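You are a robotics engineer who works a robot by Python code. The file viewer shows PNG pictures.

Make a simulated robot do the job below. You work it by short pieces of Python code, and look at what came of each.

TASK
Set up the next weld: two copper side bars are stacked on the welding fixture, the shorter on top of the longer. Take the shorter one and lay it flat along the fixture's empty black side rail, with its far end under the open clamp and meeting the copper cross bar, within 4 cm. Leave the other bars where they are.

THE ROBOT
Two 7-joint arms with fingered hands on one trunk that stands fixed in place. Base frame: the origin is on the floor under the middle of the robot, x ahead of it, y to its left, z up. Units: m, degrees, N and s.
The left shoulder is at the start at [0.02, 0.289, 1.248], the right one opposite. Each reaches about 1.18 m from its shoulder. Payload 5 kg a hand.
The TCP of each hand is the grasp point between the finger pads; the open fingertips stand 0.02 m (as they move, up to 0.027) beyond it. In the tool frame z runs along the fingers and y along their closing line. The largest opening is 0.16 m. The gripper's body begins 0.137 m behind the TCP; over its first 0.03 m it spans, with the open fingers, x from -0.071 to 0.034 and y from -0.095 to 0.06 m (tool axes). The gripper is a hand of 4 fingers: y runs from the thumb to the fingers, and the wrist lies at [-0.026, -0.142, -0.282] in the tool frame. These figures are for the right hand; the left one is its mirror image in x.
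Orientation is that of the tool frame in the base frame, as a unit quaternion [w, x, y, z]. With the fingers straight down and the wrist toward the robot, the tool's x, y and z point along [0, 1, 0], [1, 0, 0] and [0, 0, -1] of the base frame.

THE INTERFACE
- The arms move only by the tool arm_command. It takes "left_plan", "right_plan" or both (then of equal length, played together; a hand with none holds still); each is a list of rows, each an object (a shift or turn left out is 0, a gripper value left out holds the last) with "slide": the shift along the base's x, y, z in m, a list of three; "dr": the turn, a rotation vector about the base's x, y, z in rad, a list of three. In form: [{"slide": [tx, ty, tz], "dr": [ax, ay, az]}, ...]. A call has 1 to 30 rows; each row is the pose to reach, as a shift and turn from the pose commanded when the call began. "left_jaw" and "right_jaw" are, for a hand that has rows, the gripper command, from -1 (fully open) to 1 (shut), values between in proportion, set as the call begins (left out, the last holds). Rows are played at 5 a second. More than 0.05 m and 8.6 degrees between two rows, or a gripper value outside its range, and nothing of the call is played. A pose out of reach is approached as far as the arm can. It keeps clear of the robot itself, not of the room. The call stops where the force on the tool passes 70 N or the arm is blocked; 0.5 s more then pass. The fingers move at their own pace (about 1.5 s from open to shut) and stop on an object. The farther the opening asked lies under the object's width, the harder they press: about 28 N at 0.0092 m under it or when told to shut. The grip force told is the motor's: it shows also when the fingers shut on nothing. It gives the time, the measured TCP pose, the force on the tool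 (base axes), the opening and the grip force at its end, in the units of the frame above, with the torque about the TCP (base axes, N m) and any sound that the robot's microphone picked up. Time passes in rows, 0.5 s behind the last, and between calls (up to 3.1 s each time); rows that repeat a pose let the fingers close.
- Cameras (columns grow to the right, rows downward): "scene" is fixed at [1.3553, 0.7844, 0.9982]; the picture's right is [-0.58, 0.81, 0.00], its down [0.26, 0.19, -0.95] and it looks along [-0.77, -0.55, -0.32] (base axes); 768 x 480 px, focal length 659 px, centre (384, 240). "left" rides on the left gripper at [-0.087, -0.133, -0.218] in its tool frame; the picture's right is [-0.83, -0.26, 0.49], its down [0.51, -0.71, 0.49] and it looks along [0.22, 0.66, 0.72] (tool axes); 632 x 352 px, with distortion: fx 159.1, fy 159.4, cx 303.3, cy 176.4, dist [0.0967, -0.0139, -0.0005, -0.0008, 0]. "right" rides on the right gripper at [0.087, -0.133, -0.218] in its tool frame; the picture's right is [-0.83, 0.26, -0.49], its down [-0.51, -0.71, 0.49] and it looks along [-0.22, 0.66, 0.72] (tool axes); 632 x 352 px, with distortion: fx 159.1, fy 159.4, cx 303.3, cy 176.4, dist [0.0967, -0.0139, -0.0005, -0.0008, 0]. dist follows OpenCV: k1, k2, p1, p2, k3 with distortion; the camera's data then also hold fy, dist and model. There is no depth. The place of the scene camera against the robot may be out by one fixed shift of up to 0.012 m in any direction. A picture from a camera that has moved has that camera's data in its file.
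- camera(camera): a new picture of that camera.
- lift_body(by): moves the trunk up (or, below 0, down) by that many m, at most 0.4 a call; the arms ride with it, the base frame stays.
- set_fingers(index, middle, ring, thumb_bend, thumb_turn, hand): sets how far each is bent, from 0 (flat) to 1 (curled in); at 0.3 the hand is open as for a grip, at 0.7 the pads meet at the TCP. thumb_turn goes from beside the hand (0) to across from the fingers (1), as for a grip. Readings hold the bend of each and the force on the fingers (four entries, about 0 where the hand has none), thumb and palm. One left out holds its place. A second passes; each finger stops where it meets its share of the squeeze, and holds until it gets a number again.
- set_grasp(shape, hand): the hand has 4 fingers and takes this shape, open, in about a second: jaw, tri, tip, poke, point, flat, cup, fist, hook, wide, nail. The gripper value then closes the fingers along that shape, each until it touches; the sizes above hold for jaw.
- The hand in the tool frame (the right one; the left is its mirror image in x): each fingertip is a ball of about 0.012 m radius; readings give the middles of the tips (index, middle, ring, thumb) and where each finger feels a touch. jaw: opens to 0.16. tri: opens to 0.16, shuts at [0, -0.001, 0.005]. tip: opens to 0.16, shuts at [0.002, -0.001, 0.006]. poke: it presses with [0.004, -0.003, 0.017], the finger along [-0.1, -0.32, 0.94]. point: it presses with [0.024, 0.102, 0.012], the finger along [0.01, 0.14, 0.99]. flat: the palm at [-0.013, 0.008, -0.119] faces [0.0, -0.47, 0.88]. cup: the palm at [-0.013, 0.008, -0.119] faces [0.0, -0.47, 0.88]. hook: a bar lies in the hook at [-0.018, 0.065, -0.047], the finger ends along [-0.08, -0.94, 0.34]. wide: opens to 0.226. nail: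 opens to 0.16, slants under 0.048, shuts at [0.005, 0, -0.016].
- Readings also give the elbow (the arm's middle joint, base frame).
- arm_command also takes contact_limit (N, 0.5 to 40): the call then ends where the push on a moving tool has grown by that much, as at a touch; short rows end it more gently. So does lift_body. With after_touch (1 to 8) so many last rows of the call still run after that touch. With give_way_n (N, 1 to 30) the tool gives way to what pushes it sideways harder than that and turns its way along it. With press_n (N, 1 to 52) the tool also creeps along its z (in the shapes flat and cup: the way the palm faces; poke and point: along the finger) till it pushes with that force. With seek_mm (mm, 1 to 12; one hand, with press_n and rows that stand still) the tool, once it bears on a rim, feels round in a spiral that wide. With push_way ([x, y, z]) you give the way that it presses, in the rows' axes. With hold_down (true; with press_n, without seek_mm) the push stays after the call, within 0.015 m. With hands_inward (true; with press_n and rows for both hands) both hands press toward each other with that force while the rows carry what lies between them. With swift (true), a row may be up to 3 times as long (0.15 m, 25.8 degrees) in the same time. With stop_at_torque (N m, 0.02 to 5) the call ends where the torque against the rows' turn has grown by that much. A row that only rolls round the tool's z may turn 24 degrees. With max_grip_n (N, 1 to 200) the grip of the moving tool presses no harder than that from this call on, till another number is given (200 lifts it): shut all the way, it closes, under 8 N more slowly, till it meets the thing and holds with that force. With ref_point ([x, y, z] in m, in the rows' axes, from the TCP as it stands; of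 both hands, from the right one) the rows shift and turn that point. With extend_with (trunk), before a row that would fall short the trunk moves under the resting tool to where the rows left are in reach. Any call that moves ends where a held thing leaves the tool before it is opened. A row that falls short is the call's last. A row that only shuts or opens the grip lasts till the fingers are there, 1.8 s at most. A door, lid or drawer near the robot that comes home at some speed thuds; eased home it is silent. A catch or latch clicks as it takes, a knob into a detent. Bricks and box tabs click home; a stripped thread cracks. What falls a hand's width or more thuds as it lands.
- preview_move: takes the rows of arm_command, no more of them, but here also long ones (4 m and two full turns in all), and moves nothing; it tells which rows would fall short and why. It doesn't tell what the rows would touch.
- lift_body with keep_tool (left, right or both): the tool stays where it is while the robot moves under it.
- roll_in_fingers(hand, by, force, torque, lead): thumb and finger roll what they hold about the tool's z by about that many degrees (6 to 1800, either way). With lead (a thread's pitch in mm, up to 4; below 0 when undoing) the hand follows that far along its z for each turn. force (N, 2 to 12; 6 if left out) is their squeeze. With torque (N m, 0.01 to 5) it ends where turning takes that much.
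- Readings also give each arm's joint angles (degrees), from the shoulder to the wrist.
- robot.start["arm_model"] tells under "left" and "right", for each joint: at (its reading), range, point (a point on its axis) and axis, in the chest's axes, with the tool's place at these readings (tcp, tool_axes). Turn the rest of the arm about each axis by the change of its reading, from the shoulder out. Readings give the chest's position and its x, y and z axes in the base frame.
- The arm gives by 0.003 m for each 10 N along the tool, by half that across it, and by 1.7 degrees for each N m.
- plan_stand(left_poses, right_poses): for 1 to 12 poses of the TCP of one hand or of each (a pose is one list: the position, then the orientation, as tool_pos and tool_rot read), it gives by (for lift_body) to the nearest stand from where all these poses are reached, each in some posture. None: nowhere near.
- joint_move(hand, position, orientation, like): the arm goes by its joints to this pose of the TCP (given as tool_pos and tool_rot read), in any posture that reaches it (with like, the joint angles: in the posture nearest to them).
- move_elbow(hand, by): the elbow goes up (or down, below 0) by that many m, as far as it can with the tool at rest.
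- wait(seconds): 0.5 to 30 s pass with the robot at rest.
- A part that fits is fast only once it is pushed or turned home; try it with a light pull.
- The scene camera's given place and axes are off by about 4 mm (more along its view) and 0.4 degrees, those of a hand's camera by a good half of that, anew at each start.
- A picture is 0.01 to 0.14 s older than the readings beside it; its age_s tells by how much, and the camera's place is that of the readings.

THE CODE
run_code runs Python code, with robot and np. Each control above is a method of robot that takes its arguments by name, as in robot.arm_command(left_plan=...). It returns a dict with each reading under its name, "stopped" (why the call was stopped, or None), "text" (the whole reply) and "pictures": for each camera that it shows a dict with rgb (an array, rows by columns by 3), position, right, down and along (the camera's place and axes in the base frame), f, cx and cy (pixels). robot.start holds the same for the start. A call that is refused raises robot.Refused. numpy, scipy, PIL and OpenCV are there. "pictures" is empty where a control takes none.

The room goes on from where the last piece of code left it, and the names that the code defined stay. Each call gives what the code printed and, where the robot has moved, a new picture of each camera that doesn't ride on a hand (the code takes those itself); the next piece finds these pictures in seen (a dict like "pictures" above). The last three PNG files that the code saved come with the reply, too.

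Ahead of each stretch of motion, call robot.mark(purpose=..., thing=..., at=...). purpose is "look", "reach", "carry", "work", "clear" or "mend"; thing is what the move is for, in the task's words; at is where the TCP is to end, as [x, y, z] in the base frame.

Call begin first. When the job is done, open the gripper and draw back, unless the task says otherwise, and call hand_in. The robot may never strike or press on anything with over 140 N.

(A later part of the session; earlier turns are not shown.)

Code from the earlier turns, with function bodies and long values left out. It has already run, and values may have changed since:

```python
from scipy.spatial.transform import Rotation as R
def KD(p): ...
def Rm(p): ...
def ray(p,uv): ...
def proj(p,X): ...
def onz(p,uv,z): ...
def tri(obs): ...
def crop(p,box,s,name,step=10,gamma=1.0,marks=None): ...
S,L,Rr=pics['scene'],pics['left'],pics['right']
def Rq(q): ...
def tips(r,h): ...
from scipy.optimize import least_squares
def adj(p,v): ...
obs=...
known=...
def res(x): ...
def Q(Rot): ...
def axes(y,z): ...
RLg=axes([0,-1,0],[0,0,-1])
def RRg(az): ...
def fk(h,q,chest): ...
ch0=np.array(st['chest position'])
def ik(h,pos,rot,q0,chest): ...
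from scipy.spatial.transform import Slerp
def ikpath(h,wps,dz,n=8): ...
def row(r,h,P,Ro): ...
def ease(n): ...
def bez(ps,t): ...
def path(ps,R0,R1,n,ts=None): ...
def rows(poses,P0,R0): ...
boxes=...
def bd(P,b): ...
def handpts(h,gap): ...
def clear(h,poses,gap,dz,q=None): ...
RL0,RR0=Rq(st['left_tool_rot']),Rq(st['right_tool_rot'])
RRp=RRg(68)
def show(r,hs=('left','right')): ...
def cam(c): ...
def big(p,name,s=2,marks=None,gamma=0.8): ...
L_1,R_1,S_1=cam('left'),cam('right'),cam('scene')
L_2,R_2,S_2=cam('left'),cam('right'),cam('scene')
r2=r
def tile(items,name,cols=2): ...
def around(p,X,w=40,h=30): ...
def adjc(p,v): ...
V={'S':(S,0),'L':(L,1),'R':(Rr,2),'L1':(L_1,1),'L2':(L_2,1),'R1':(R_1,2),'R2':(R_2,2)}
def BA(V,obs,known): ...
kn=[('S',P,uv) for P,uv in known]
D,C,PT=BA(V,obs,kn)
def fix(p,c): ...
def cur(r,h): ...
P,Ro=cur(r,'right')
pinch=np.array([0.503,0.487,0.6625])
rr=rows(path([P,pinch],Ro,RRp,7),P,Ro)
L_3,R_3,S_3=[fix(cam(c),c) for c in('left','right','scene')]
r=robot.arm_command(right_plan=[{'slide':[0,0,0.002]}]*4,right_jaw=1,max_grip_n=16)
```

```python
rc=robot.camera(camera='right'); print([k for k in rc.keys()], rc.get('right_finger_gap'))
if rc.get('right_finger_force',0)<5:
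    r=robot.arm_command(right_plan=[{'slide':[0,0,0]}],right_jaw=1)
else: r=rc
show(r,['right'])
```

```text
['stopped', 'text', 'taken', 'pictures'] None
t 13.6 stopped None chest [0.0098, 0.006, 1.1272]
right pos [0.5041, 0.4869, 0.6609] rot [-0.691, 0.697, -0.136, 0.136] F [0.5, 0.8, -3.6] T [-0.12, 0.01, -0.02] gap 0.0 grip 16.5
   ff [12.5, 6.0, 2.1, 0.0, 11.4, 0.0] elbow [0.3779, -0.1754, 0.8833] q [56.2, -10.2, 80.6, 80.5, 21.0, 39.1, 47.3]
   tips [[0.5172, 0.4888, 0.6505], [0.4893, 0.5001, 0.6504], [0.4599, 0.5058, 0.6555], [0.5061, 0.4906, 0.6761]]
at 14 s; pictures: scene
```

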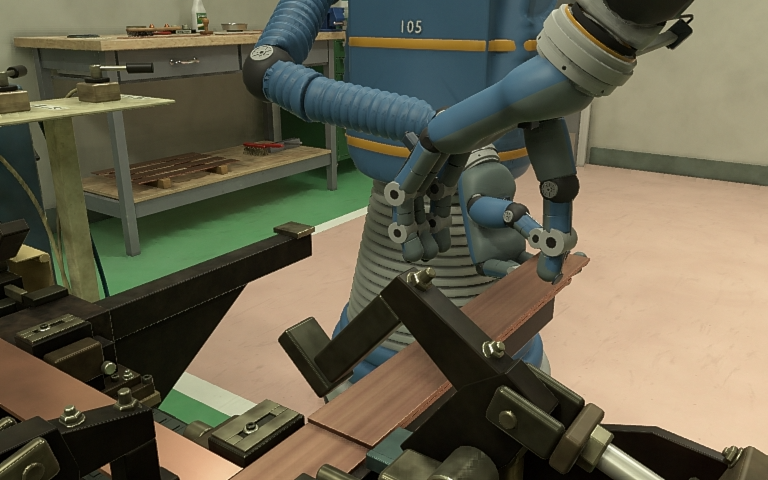

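```python
piv=np.array([0.9925,0.49,0.660]); ang=np.radians(4.7)
P,Ro=cur(r,'right'); n=9; ts=ease(n)
pr=[(piv+R.from_rotvec([0,ang*t,0]).apply(P-piv),R.from_rotvec([0,ang*t,0])*Ro) for t in ts]
rr=rows(pr,P,Ro)
PLc,RLc=cur(r,'left')
gL=np.array([0.726,0.4895,0.6845]); RLt=R.from_rotvec([0,ang,0])*RLg
rl=rows(path([PLc,gL],RLc,RLt,n),PLc,RLc)
robot.mark(purpose='reach',thing='middle of the shorter copper side bar, its end raised off the longer bar',at=gL.tolist())
r=robot.arm_command(left_plan=rl,right_plan=rr)
show(r); r4=r
L_4,R_4,S_4=[fix(cam(c),c) for c in('left','right','scene')]
bar0=np.array([PT['bar_n-'],PT['bar_n+'],PT['bar_f+'],PT['bar_f-']]); bar0[:,2]=0.6638
bar1=piv+R.from_rotvec([0,ang,0]).apply(bar0-piv)
def outline(b,n=12): return np.concatenate([[b[i]+(b[(i+1)%4]-b[i])*t for t in np.arange(n if i%2 else 1)/(n if i%2 else 1)] for i in range(4)])
big(L_4,'a.png',2,proj(L_4,outline(bar1)));big(R_4,'b.png',2,proj(R_4,outline(bar1)))
crop(S_4,(290,190,620,470),5,'c.png',20,0.7,np.r_[proj(S_4,outline(bar1)),proj(S_4,tips(r,'left'))])
```

```text
max step 0.0068 0.8
max step 0.0104 0.8
t 16.8 stopped None chest [0.0098, 0.0058, 1.1272]
left pos [0.7235, 0.488, 0.6871] rot [-0.001, 0.999, -0.001, -0.043] F [-0.8, 0.8, 0.5] T [-0.05, 0.01, 0.02] gap 0.1121 grip 0.1
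   ff [0.1, 0.0, 0.0, 0.0, 0.0, 0.0] elbow [0.3857, 0.5499, 1.117] q [91.5, 39.0, 50.2, 39.1, -20.9, -79.7, -106.3]
   tips [[0.7126, 0.4199, 0.6807], [0.7417, 0.4204, 0.6792], [0.7708, 0.4189, 0.6833], [0.7234, 0.5576, 0.6828]]
right pos [0.5055, 0.4871, 0.7019] rot [-0.688, 0.699, -0.164, 0.106] F [-1.2, 0.4, -8.3] T [-0.15, -0.01, 0.0] gap 0.0 grip 16.1
   ff [12.7, 7.1, 1.9, 0.0, 12.4, 0.0] elbow [0.3984, -0.1821, 0.9143] q [60.8, -9.7, 82.3, 83.7, 30.1, 40.4, 46.7]
   tips [[0.5174, 0.4903, 0.6898], [0.49, 0.5011, 0.6913], [0.4596, 0.5055, 0.7015], [0.5089, 0.4904, 0.7155]]
at 17 s; pictures: scene, a.png, b.png, c.png
```

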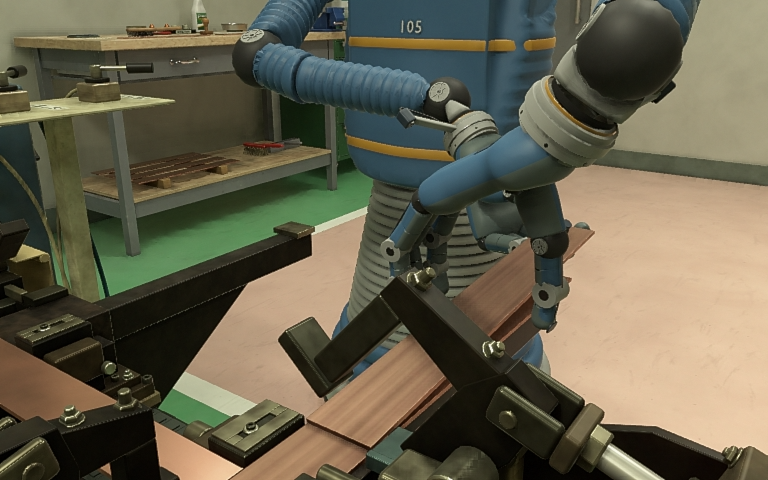

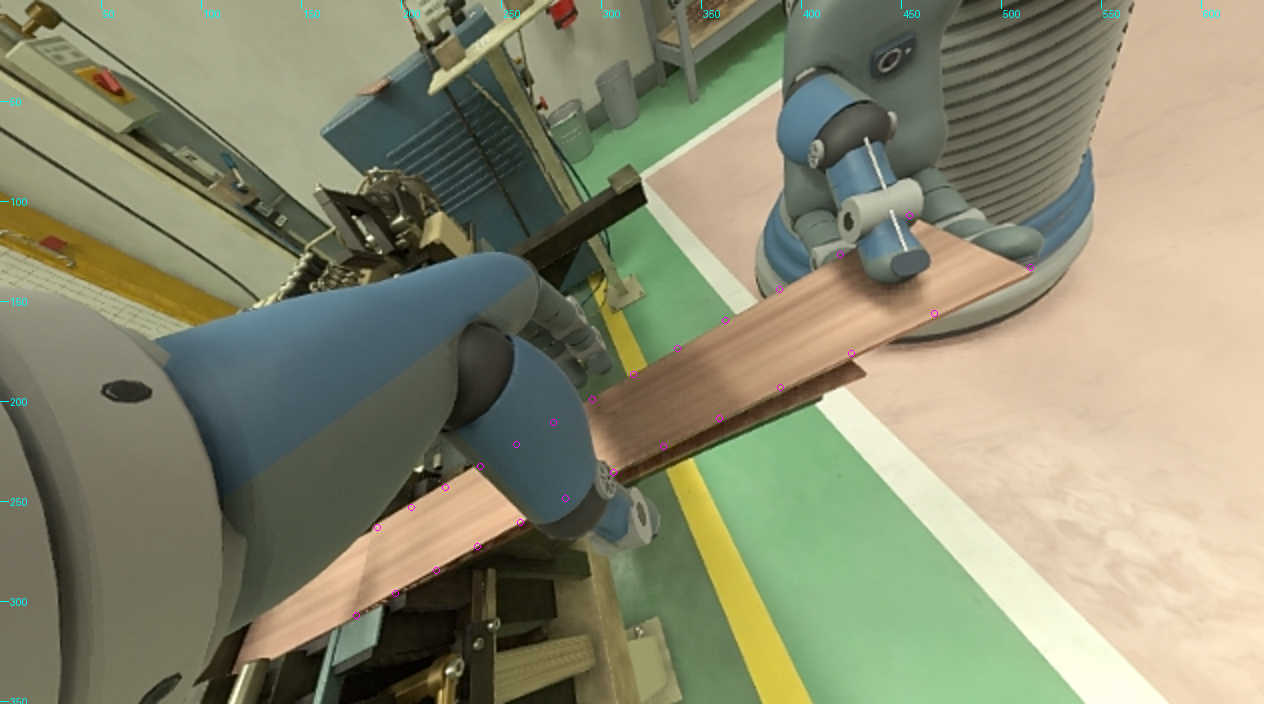

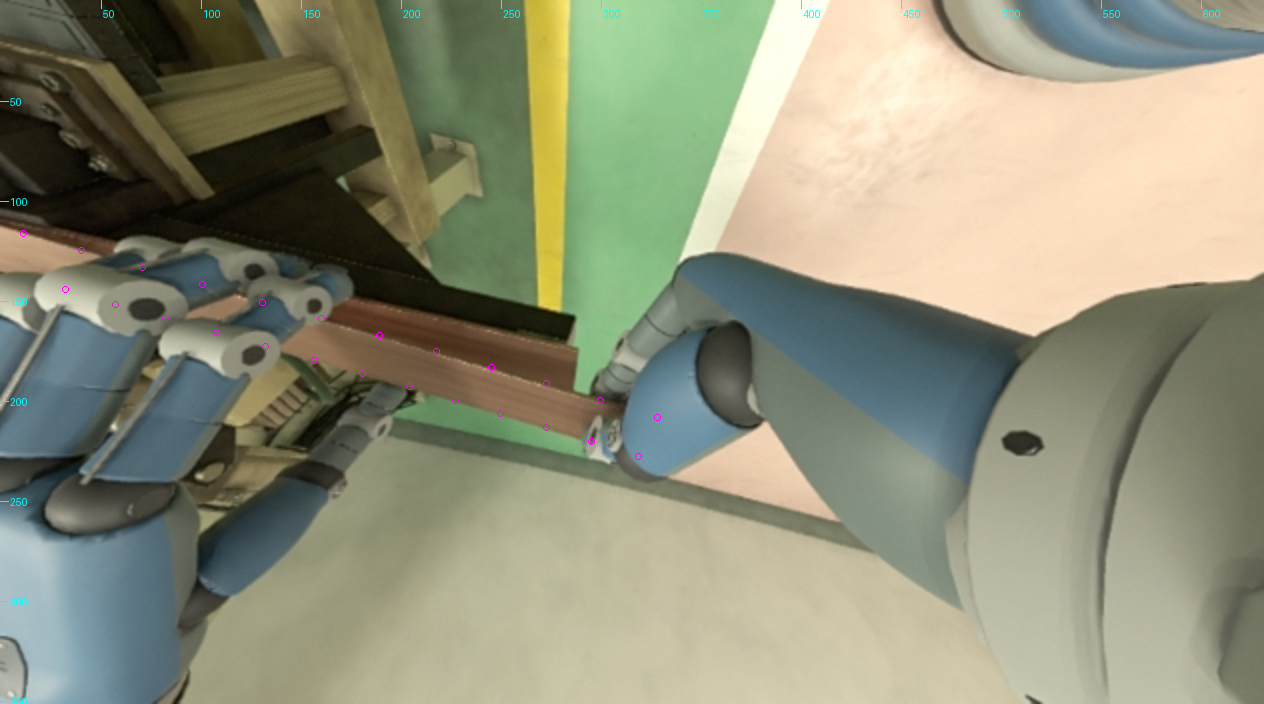

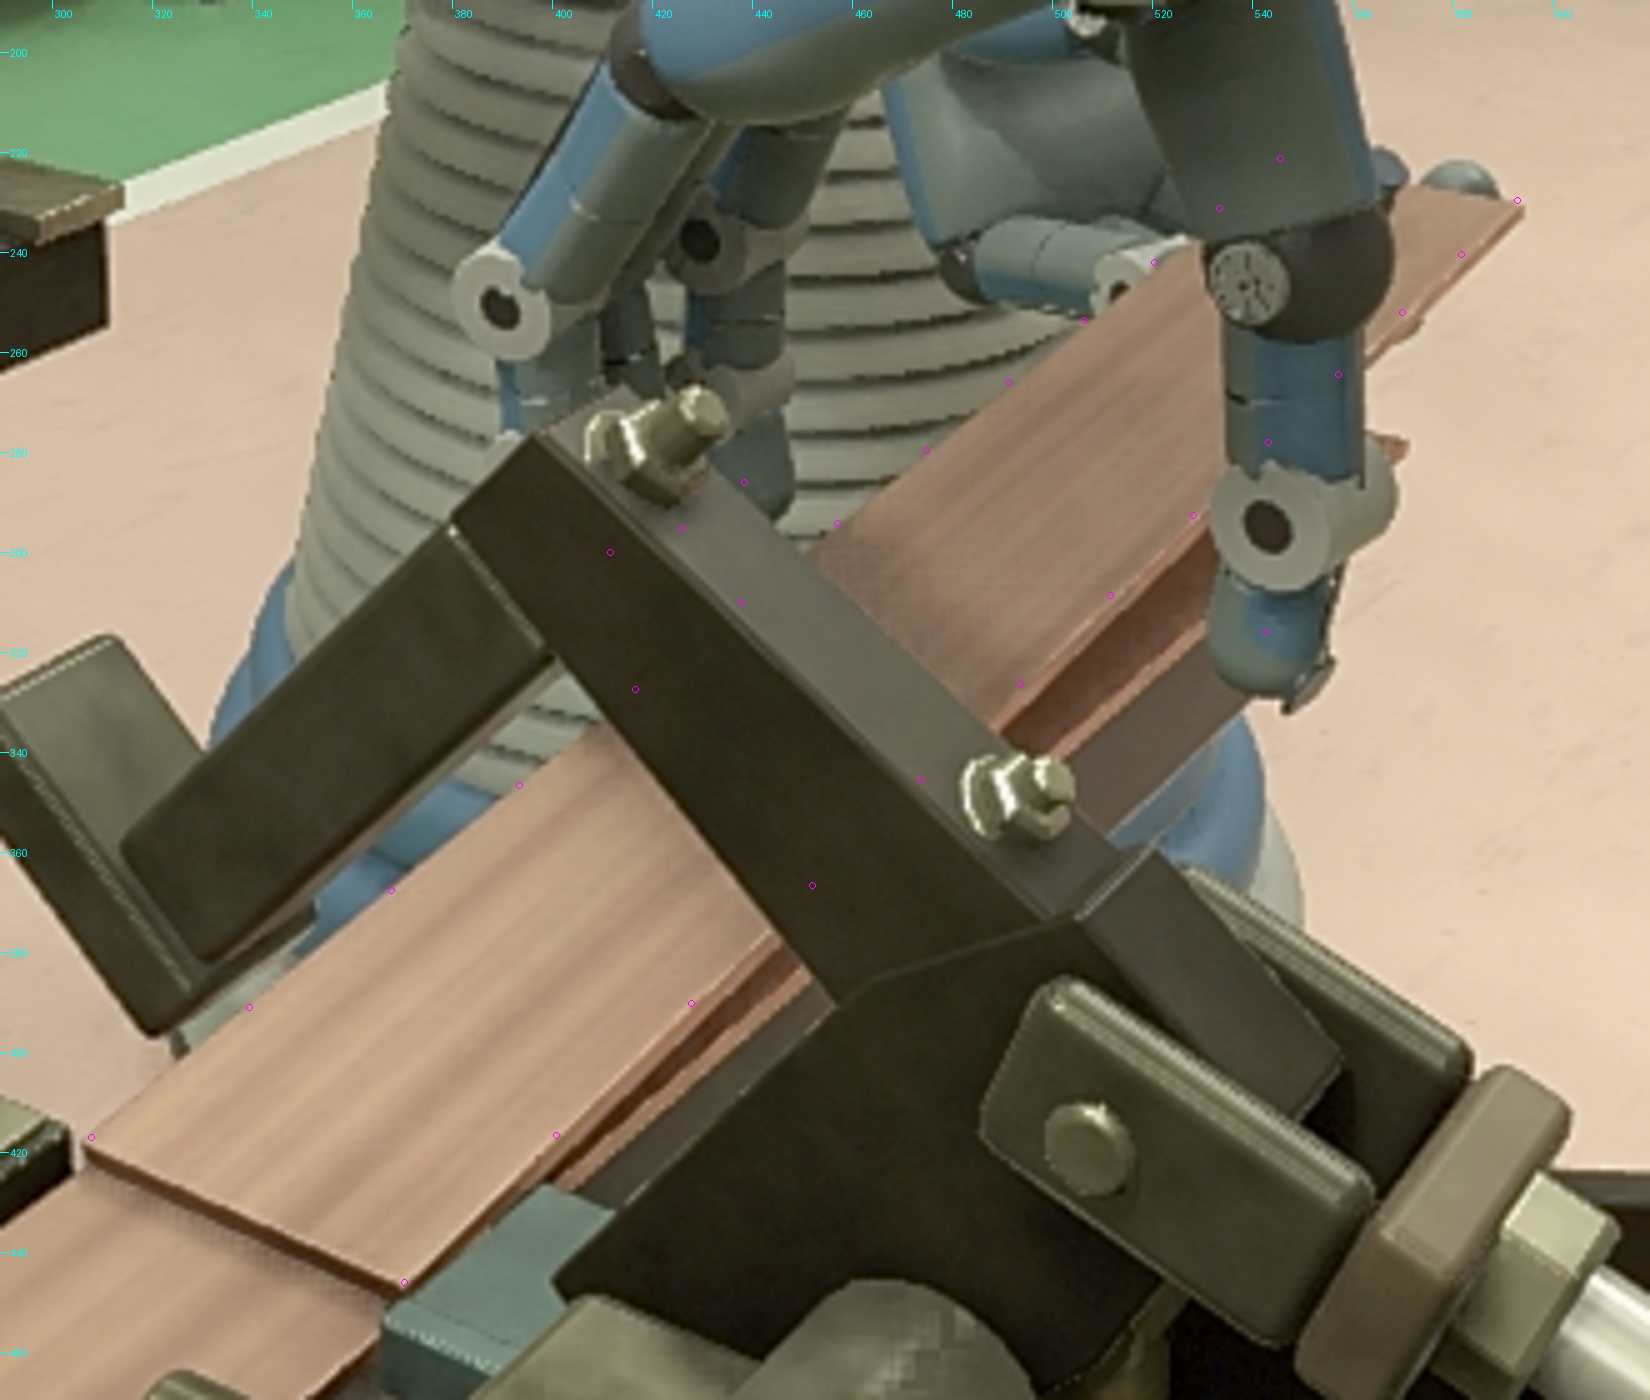

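```python
robot.mark(purpose='reach',thing='middle of the shorter copper side bar',at=[0.726,0.490,0.683])
r=robot.arm_command(left_plan=[{'slide':[0.0025,0.002,-0.004]}],left_jaw=-0.08)
show(r,['left'])
tz=r['left_tool_pos'][2]
if 0.680<tz<0.6855:
    r=robot.arm_command(left_plan=[{'slide':[0,0,0]}],left_jaw=1)
    show(r); print(r['left_fingertips']); print(r['text'][:300])
r5=r
L_5,R_5,S_5=[fix(cam(c),c) for c in('left','right','scene')]
big(L_5,'a.png',2,proj(L_5,outline(bar1)));big(R_5,'b.png',2,proj(R_5,outline(bar1)))
crop(S_5,(290,190,620,470),5,'c.png',20,0.7,np.r_[proj(S_5,outline(bar1)),proj(S_5,tips(r,'left'))])
```

```text
t 17.6 stopped None chest [0.0099, 0.0058, 1.1272]
left pos [0.7271, 0.4896, 0.6833] rot [0.0, 0.999, -0.002, -0.043] F [-0.4, 0.6, 1.1] T [-0.04, -0.05, 0.01] gap 0.0869 grip 0.0
   ff [0.0, 0.1, 0.0, 0.0, 0.0, 0.1] elbow [0.3858, 0.5433, 1.1126] q [90.5, 38.2, 50.4, 37.0, -20.4, -80.5, -106.9]
   tips [[0.7166, 0.4354, 0.6774], [0.745, 0.4338, 0.6754], [0.7744, 0.4324, 0.6787], [0.7277, 0.5446, 0.6785]]
t 19.6 stopped None chest [0.0102, 0.0061, 1.1274]
left pos [0.7262, 0.4904, 0.6801] rot [-0.002, 0.999, -0.002, -0.043] F [-0.1, 0.8, -6.7] T [0.09, 0.06, -0.1] gap 0.0578 grip 27.9
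   ff [14.1, 5.0, 3.7, 0.0, 24.3, 0.1] elbow [0.3898, 0.544, 1.1114] q [90.4, 38.0, 50.3, 37.0, -20.6, -80.4, -107.0]
   tips [[0.7149, 0.4521, 0.6753], [0.7445, 0.4508, 0.6715], [0.7738, 0.4469, 0.6759], [0.7261, 0.5335, 0.6764]]
right pos [0.5067, 0.4858, 0.7046] rot [-0.689, 0.698, -0.165, 0.105] F [0.8, -0.8, -2.1] T [-0.05, 0.02, 0.03] gap 0.0 grip 16.6
   ff [12.3, 5.4, 0.9, 0.1, 15.6, 0.0] elbow [0.3963, -0.183, 0.9135] q [60.9, -9.6, 82.4, 83.9, 30.1, 40.5, 46.8]
   tips [[0.5185, 0.4891, 0.6925], [0.4912, 0.4998, 0.694], [0.462, 0.5036, 0.7044], [0.5102, 0.489, 0.7182]]
[[-0.0107, 0.0384, 0.0056], [0.0191, 0.0396, 0.0068], [0.0479, 0.0433, -0.0001], [0.0001, -0.0431, 0.0039]]
t: 19.6
left_tool_pos: [0.7262, 0.4904, 0.6801]
left_tool_rot: [-0.002, 0.999, -0.002, -0.043]
left_wrist_force: [-0.1, 0.8, -6.7]
left_mean force: [0.0, 0.07, -0.74]
left_torque: [0.09, 0.06, -0.1]
left_finger_gap: 0.0578
left_finger_force: 27.9
left_shape: jaw
left_bend: [0.57, 0.57, 0.55, 0.54, 1
at 20 s; pictures: scene, a.png, b.png, c.png
```

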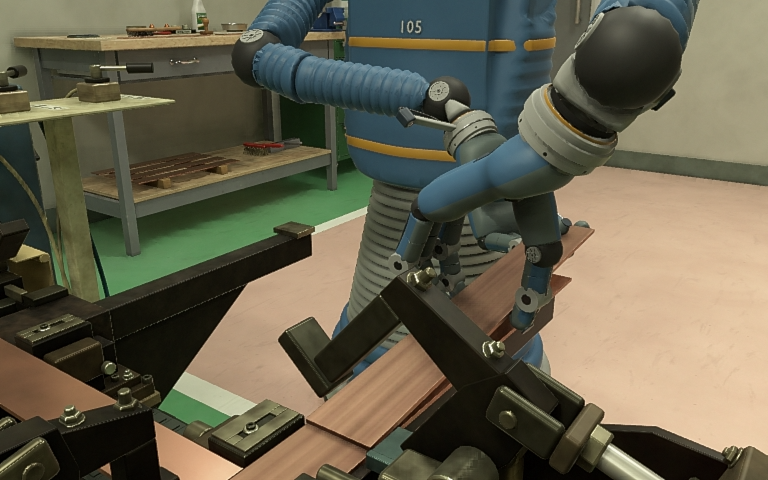

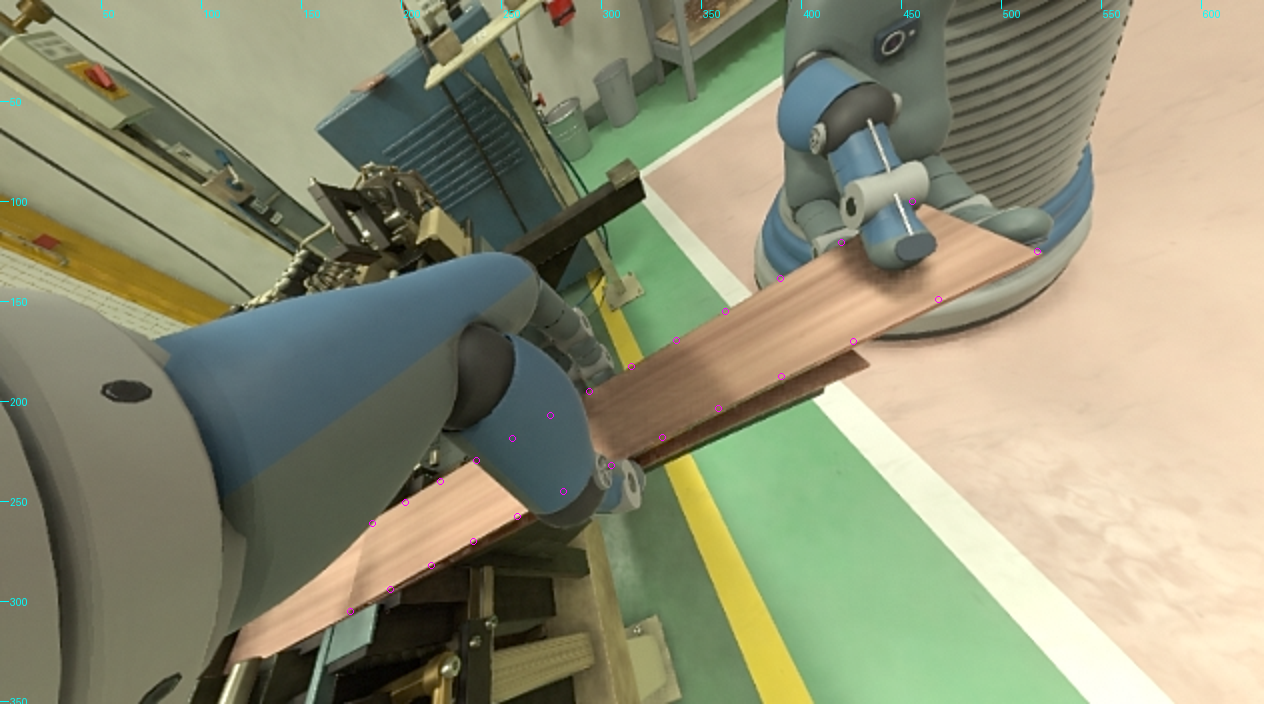

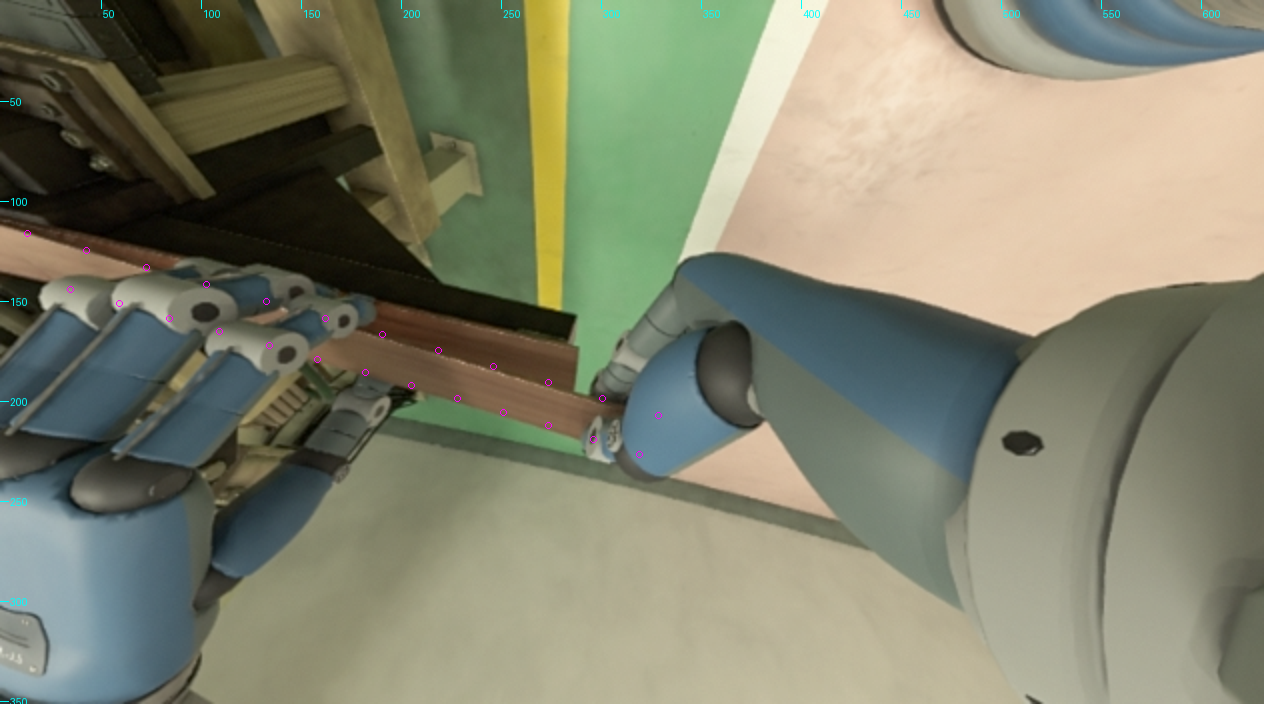

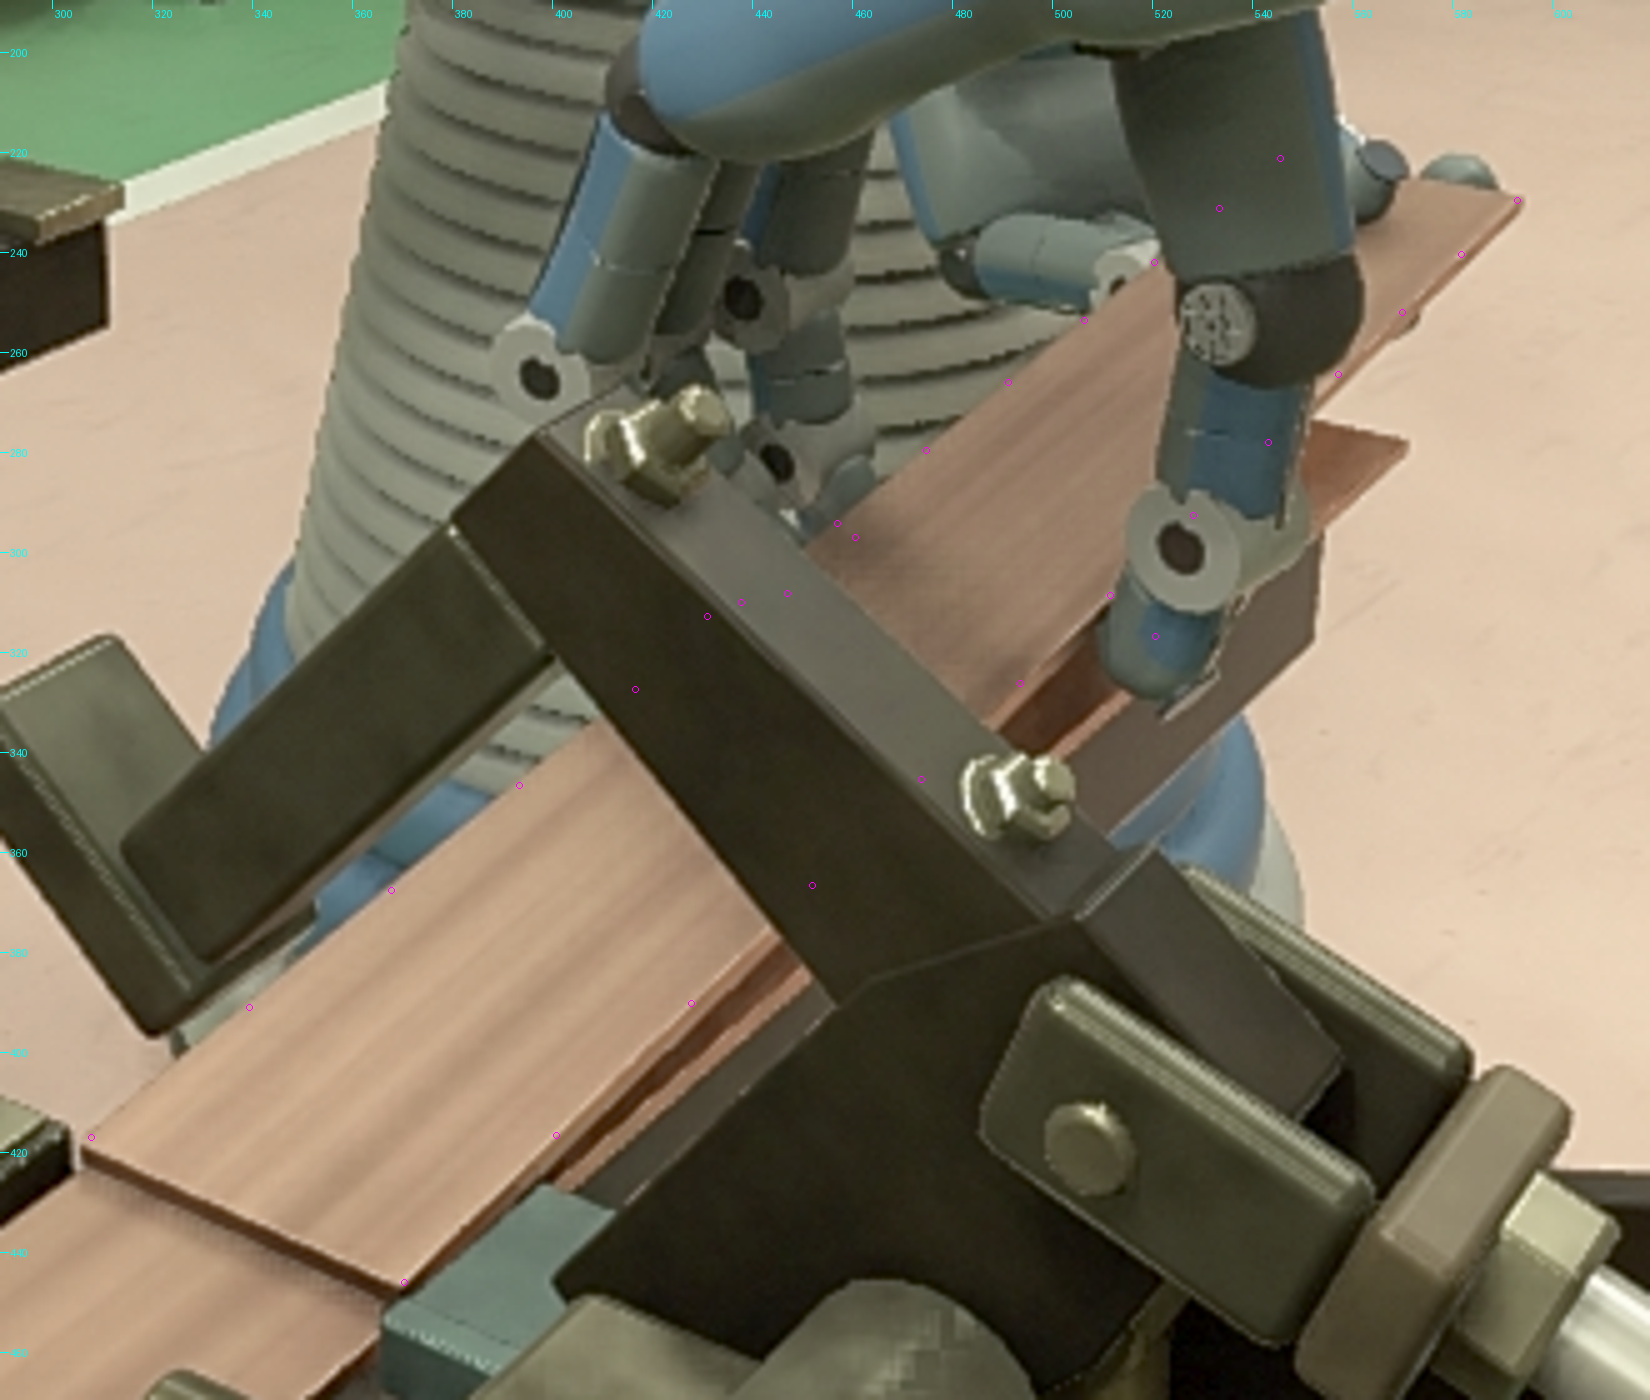

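```python
P,Ro=cur(r,'right'); zt=Ro.apply([0,0,1])
park=np.array([0.56,-0.13,0.87])
n=25; ts=ease(n)
sl=Slerp([0,1],R.concatenate([Ro,RR0]))
def sm(t,a): 
    u=np.clip((t-a)/(1-a),0,1); k=0.12
    return (u*u/(2*k) if u<k else u-k/2)/(1-k/2)
pr=[(P,Ro)]*2+[(bez([P,P-0.20*zt,[0.50,0.10,0.87],park],t),sl(min(1,sm(t,0.13)))) for t in ts]
rr=rows(pr,P,Ro)
boxes['bars']=([0.462,0.452,0.655],[1.13,0.53,0.712])
clear('right',pr[7:],0.05,-0.12,np.array(r['right_joint angles']))
print([np.round(p,3).tolist() for p,_ in pr[:9]])
pv=robot.preview_move(right_plan=rr);print(pv['text'])
```

```text
max step 0.032 7.6
right {'railR': np.float64(0.072), 'bars': np.float64(0.069), 'railL': np.float64(0.104), 'table': np.float64(0.15), 'fix': np.float64(0.287)} forearm-table 0.073 [130.  32.  50. 131.  65.  60. -75.] [ 0.34 -0.5   1.36]
[[0.507, 0.486, 0.705], [0.507, 0.486, 0.705], [0.504, 0.48, 0.705], [0.499, 0.465, 0.706], [0.492, 0.442, 0.709], [0.485, 0.417, 0.713], [0.48, 0.39, 0.719], [0.477, 0.364, 0.726], [0.475, 0.338, 0.735]]
every row is in reach
right fingertips at the last pose, as now bent (base frame): [[0.57, -0.118, 0.86], [0.571, -0.148, 0.861], [0.563, -0.177, 0.868], [0.545, -0.128, 0.864]]
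at 20 s; pictures: scene
```

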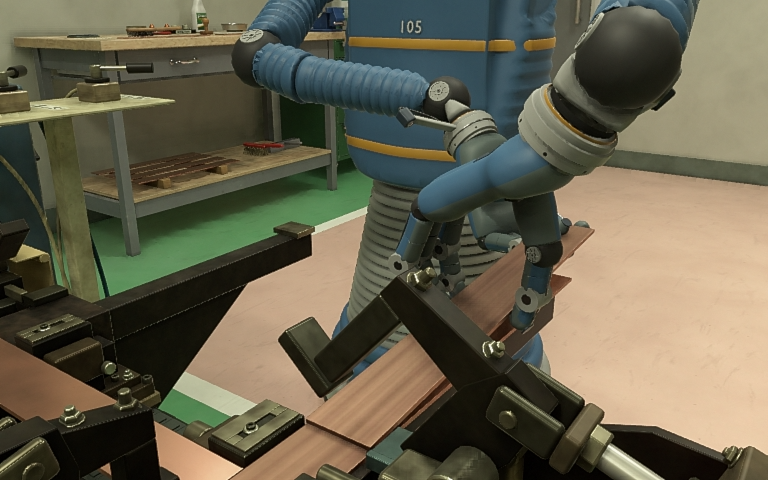

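```python
def mk(c1,c2,park,a,e=1.0,n=25):
    return [(bez([P,P-c1*zt,c2,park],t),sl(min(1,sm(min(1,t/e),a)))) for t in ease(n)]
for c1,c2,pk,a,e in[(0.16,[0.50,0.30,0.90],[0.56,-0.11,0.88],0.12,1.0),(0.15,[0.50,0.32,0.92],[0.56,-0.11,0.88],0.12,0.9),(0.15,[0.47,0.30,0.92],[0.54,-0.11,0.88],0.12,0.95)]:
    pr=mk(c1,c2,pk,a,e); rows(pr,P,Ro); clear('right',pr[5:],0.05,-0.12,np.array(r['right_joint angles']))
    q=np.array(r['right_joint angles']);E=[]
    for p,ro in pr:
        q,_=ik('right',p,ro,q,ch0+[0,0,-0.12]);E.append(fk('right',q,ch0+[0,0,-0.12])[2][3].round(2).tolist())
    print(E[::3]); print([np.round(p,3).tolist() for p,_ in pr[:8]])
    PLh,RLh=cur(r,'left'); HL=PLh+RLh.apply(handpts('left',0.06))
    print('hand-hand',min(np.linalg.norm((p+ro.apply(handpts('right',0.05)))[:,None]-HL[None],axis=2).min() for p,ro in pr))
```

```text
max step 0.0455 7.5
right {'railR': np.float64(0.114), 'bars': np.float64(0.041), 'railL': np.float64(0.071), 'table': np.float64(0.17), 'fix': np.float64(0.291)} forearm-table 0.105 [126.  32.  56. 130.  66.  65. -76.] [ 0.35 -0.5   1.35]
[[0.4, -0.18, 0.91], [0.41, -0.23, 0.91], [0.44, -0.26, 0.99], [0.47, -0.28, 1.1], [0.46, -0.3, 1.19], [0.45, -0.33, 1.26], [0.42, -0.38, 1.31], [0.38, -0.46, 1.34], [0.35, -0.5, 1.34]]
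[[0.505, 0.481, 0.705], [0.501, 0.47, 0.706], [0.495, 0.453, 0.709], [0.49, 0.435, 0.714], [0.486, 0.418, 0.721], [0.483, 0.401, 0.729], [0.481, 0.384, 0.739], [0.48, 0.367, 0.75]]
hand-hand 0.16801165692086792
max step 0.0474 8.3
right {'railR': np.float64(0.127), 'bars': np.float64(0.039), 'railL': np.float64(0.066), 'table': np.float64(0.17), 'fix': np.float64(0.291)} forearm-table 0.119 [126.  32.  56. 130.  66.  65. -76.] [ 0.35 -0.5   1.35]
[[0.4, -0.18, 0.91], [0.41, -0.22, 0.91], [0.45, -0.25, 1.01], [0.47, -0.26, 1.12], [0.46, -0.27, 1.21], [0.44, -0.29, 1.28], [0.42, -0.34, 1.33], [0.38, -0.43, 1.36], [0.35, -0.5, 1.35]]
[[0.505, 0.481, 0.705], [0.501, 0.471, 0.706], [0.496, 0.455, 0.709], [0.491, 0.439, 0.715], [0.487, 0.422, 0.722], [0.484, 0.407, 0.731], [0.483, 0.391, 0.742], [0.482, 0.375, 0.754]]
hand-hand 0.16799135062232906
max step 0.0457 7.9
right {'railR': np.float64(0.129), 'bars': np.float64(0.042), 'railL': np.float64(0.07), 'table': np.float64(0.17), 'fix': np.float64(0.31)} forearm-table 0.111 [127.  32.  56. 133.  66.  66. -74.] [ 0.35 -0.5   1.35]
[[0.4, -0.18, 0.91], [0.41, -0.22, 0.91], [0.45, -0.26, 1.0], [0.47, -0.27, 1.11], [0.46, -0.29, 1.2], [0.44, -0.32, 1.27], [0.42, -0.36, 1.33], [0.38, -0.44, 1.36], [0.35, -0.5, 1.35]]
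[[0.505, 0.481, 0.705], [0.501, 0.471, 0.706], [0.495, 0.455, 0.709], [0.489, 0.438, 0.715], [0.485, 0.421, 0.722], [0.481, 0.405, 0.731], [0.478, 0.388, 0.742], [0.476, 0.371, 0.754]]
hand-hand 0.1679989042218943
at 20 s; pictures: none, as the robot has not moved
```

```python
pk=[0.56,-0.11,0.88]
robot.mark(purpose='clear',thing='end of the shorter copper side bar (right hand lets go)',at=pk)
r=robot.arm_command(right_plan=[{'slide':[0,0,0]}],right_jaw=0.15,max_grip_n=200)
show(r); print(r['left_fingertips'])
if r['right_finger_gap']>0.05 and r['left_finger_gap']>0.05 and r['right_wrist_force'][2]>-2.5:
    P,Ro=cur(r,'right'); zt=Ro.apply([0,0,1]); sl=Slerp([0,1],R.concatenate([Ro,RR0]))
    pr=mk(0.16,[0.50,0.31,0.91],pk,0.13,0.92,n=26)
    r=robot.arm_command(right_plan=rows(pr,P,Ro))
    show(r); print(r['left_fingertips'])
r6=r
L_6,R_6,S_6=[fix(cam(c),c) for c in('left','right','scene')]
big(L_6,'a.png',2,proj(L_6,outline(bar1)));big(R_6,'b.png',2,proj(R_6,outline(bar1)))
crop(S_6,(290,190,620,470),5,'c.png',20,0.7,np.r_[proj(S_6,outline(bar1)),proj(S_6,tips(r,'left'))])
```

```text
t 21.6 stopped None chest [0.0105, 0.0062, 1.1274]
left pos [0.7268, 0.4883, 0.6798] rot [0.0, 0.999, -0.002, -0.045] F [0.2, 0.1, -10.5] T [0.02, 0.04, -0.03] gap 0.0577 grip 27.5
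   ff [15.3, 5.5, 3.6, 0.0, 25.1, 0.1] elbow [0.3871, 0.5457, 1.1092] q [90.5, 38.2, 50.3, 37.4, -20.5, -80.1, -106.8]
   tips [[0.7155, 0.4499, 0.6752], [0.7451, 0.4486, 0.6713], [0.7743, 0.4448, 0.6756], [0.7267, 0.5314, 0.6759]]
right pos [0.5067, 0.4854, 0.7048] rot [-0.689, 0.697, -0.165, 0.107] F [-0.4, -0.5, -0.5] T [-0.03, -0.03, 0.01] gap 0.0657 grip 0.2
   ff [0.0, 0.0, 0.0, 0.0, 0.1, 0.0] elbow [0.3963, -0.183, 0.9135] q [60.8, -9.5, 82.4, 84.1, 29.9, 40.5, 46.9]
   tips [[0.5151, 0.4877, 0.6583], [0.4873, 0.4982, 0.66], [0.4583, 0.504, 0.6616], [0.5132, 0.489, 0.7527]]
[[-0.0107, 0.0384, 0.0056], [0.0191, 0.0396, 0.0068], [0.0479, 0.0433, -0.0001], [0.0001, -0.0431, 0.0039]]
max step 0.0446 7.9
t 27.4 stopped None chest [0.0097, 0.0024, 1.1283]
left pos [0.728, 0.4888, 0.6799] rot [0.001, 0.999, -0.002, -0.045] F [0.7, -0.4, -9.5] T [-0.02, 0.04, -0.02] gap 0.0572 grip 27.9
   ff [16.3, 3.9, 3.9, 0.0, 25.2, 0.0] elbow [0.3904, 0.542, 1.1073] q [89.8, 37.9, 50.5, 36.1, -20.2, -80.7, -107.4]
   tips [[0.7169, 0.4494, 0.6752], [0.7463, 0.4491, 0.6715], [0.7755, 0.4453, 0.6758], [0.7279, 0.5319, 0.6759]]
right pos [0.5585, -0.1093, 0.8779] rot [0.0, 0.707, 0.707, -0.001] F [-0.1, -0.3, 0.1] T [-0.04, -0.01, 0.0] gap 0.0657 grip 0.0
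   ff [0.0, 0.0, 0.1, 0.1, 0.0, 0.0] elbow [0.3417, -0.4951, 1.3696] q [129.8, 30.6, 52.9, 131.8, 65.8, 62.4, -73.5]
   tips [[0.6042, -0.0988, 0.8713], [0.6048, -0.1285, 0.8721], [0.6056, -0.1576, 0.8778], [0.5102, -0.1084, 0.8735]]
[[-0.0105, 0.0394, 0.0058], [0.0191, 0.0396, 0.0068], [0.0479, 0.0433, -0.0001], [0.0001, -0.0431, 0.0039]]
at 27 s; pictures: scene, a.png, b.png, c.png
```

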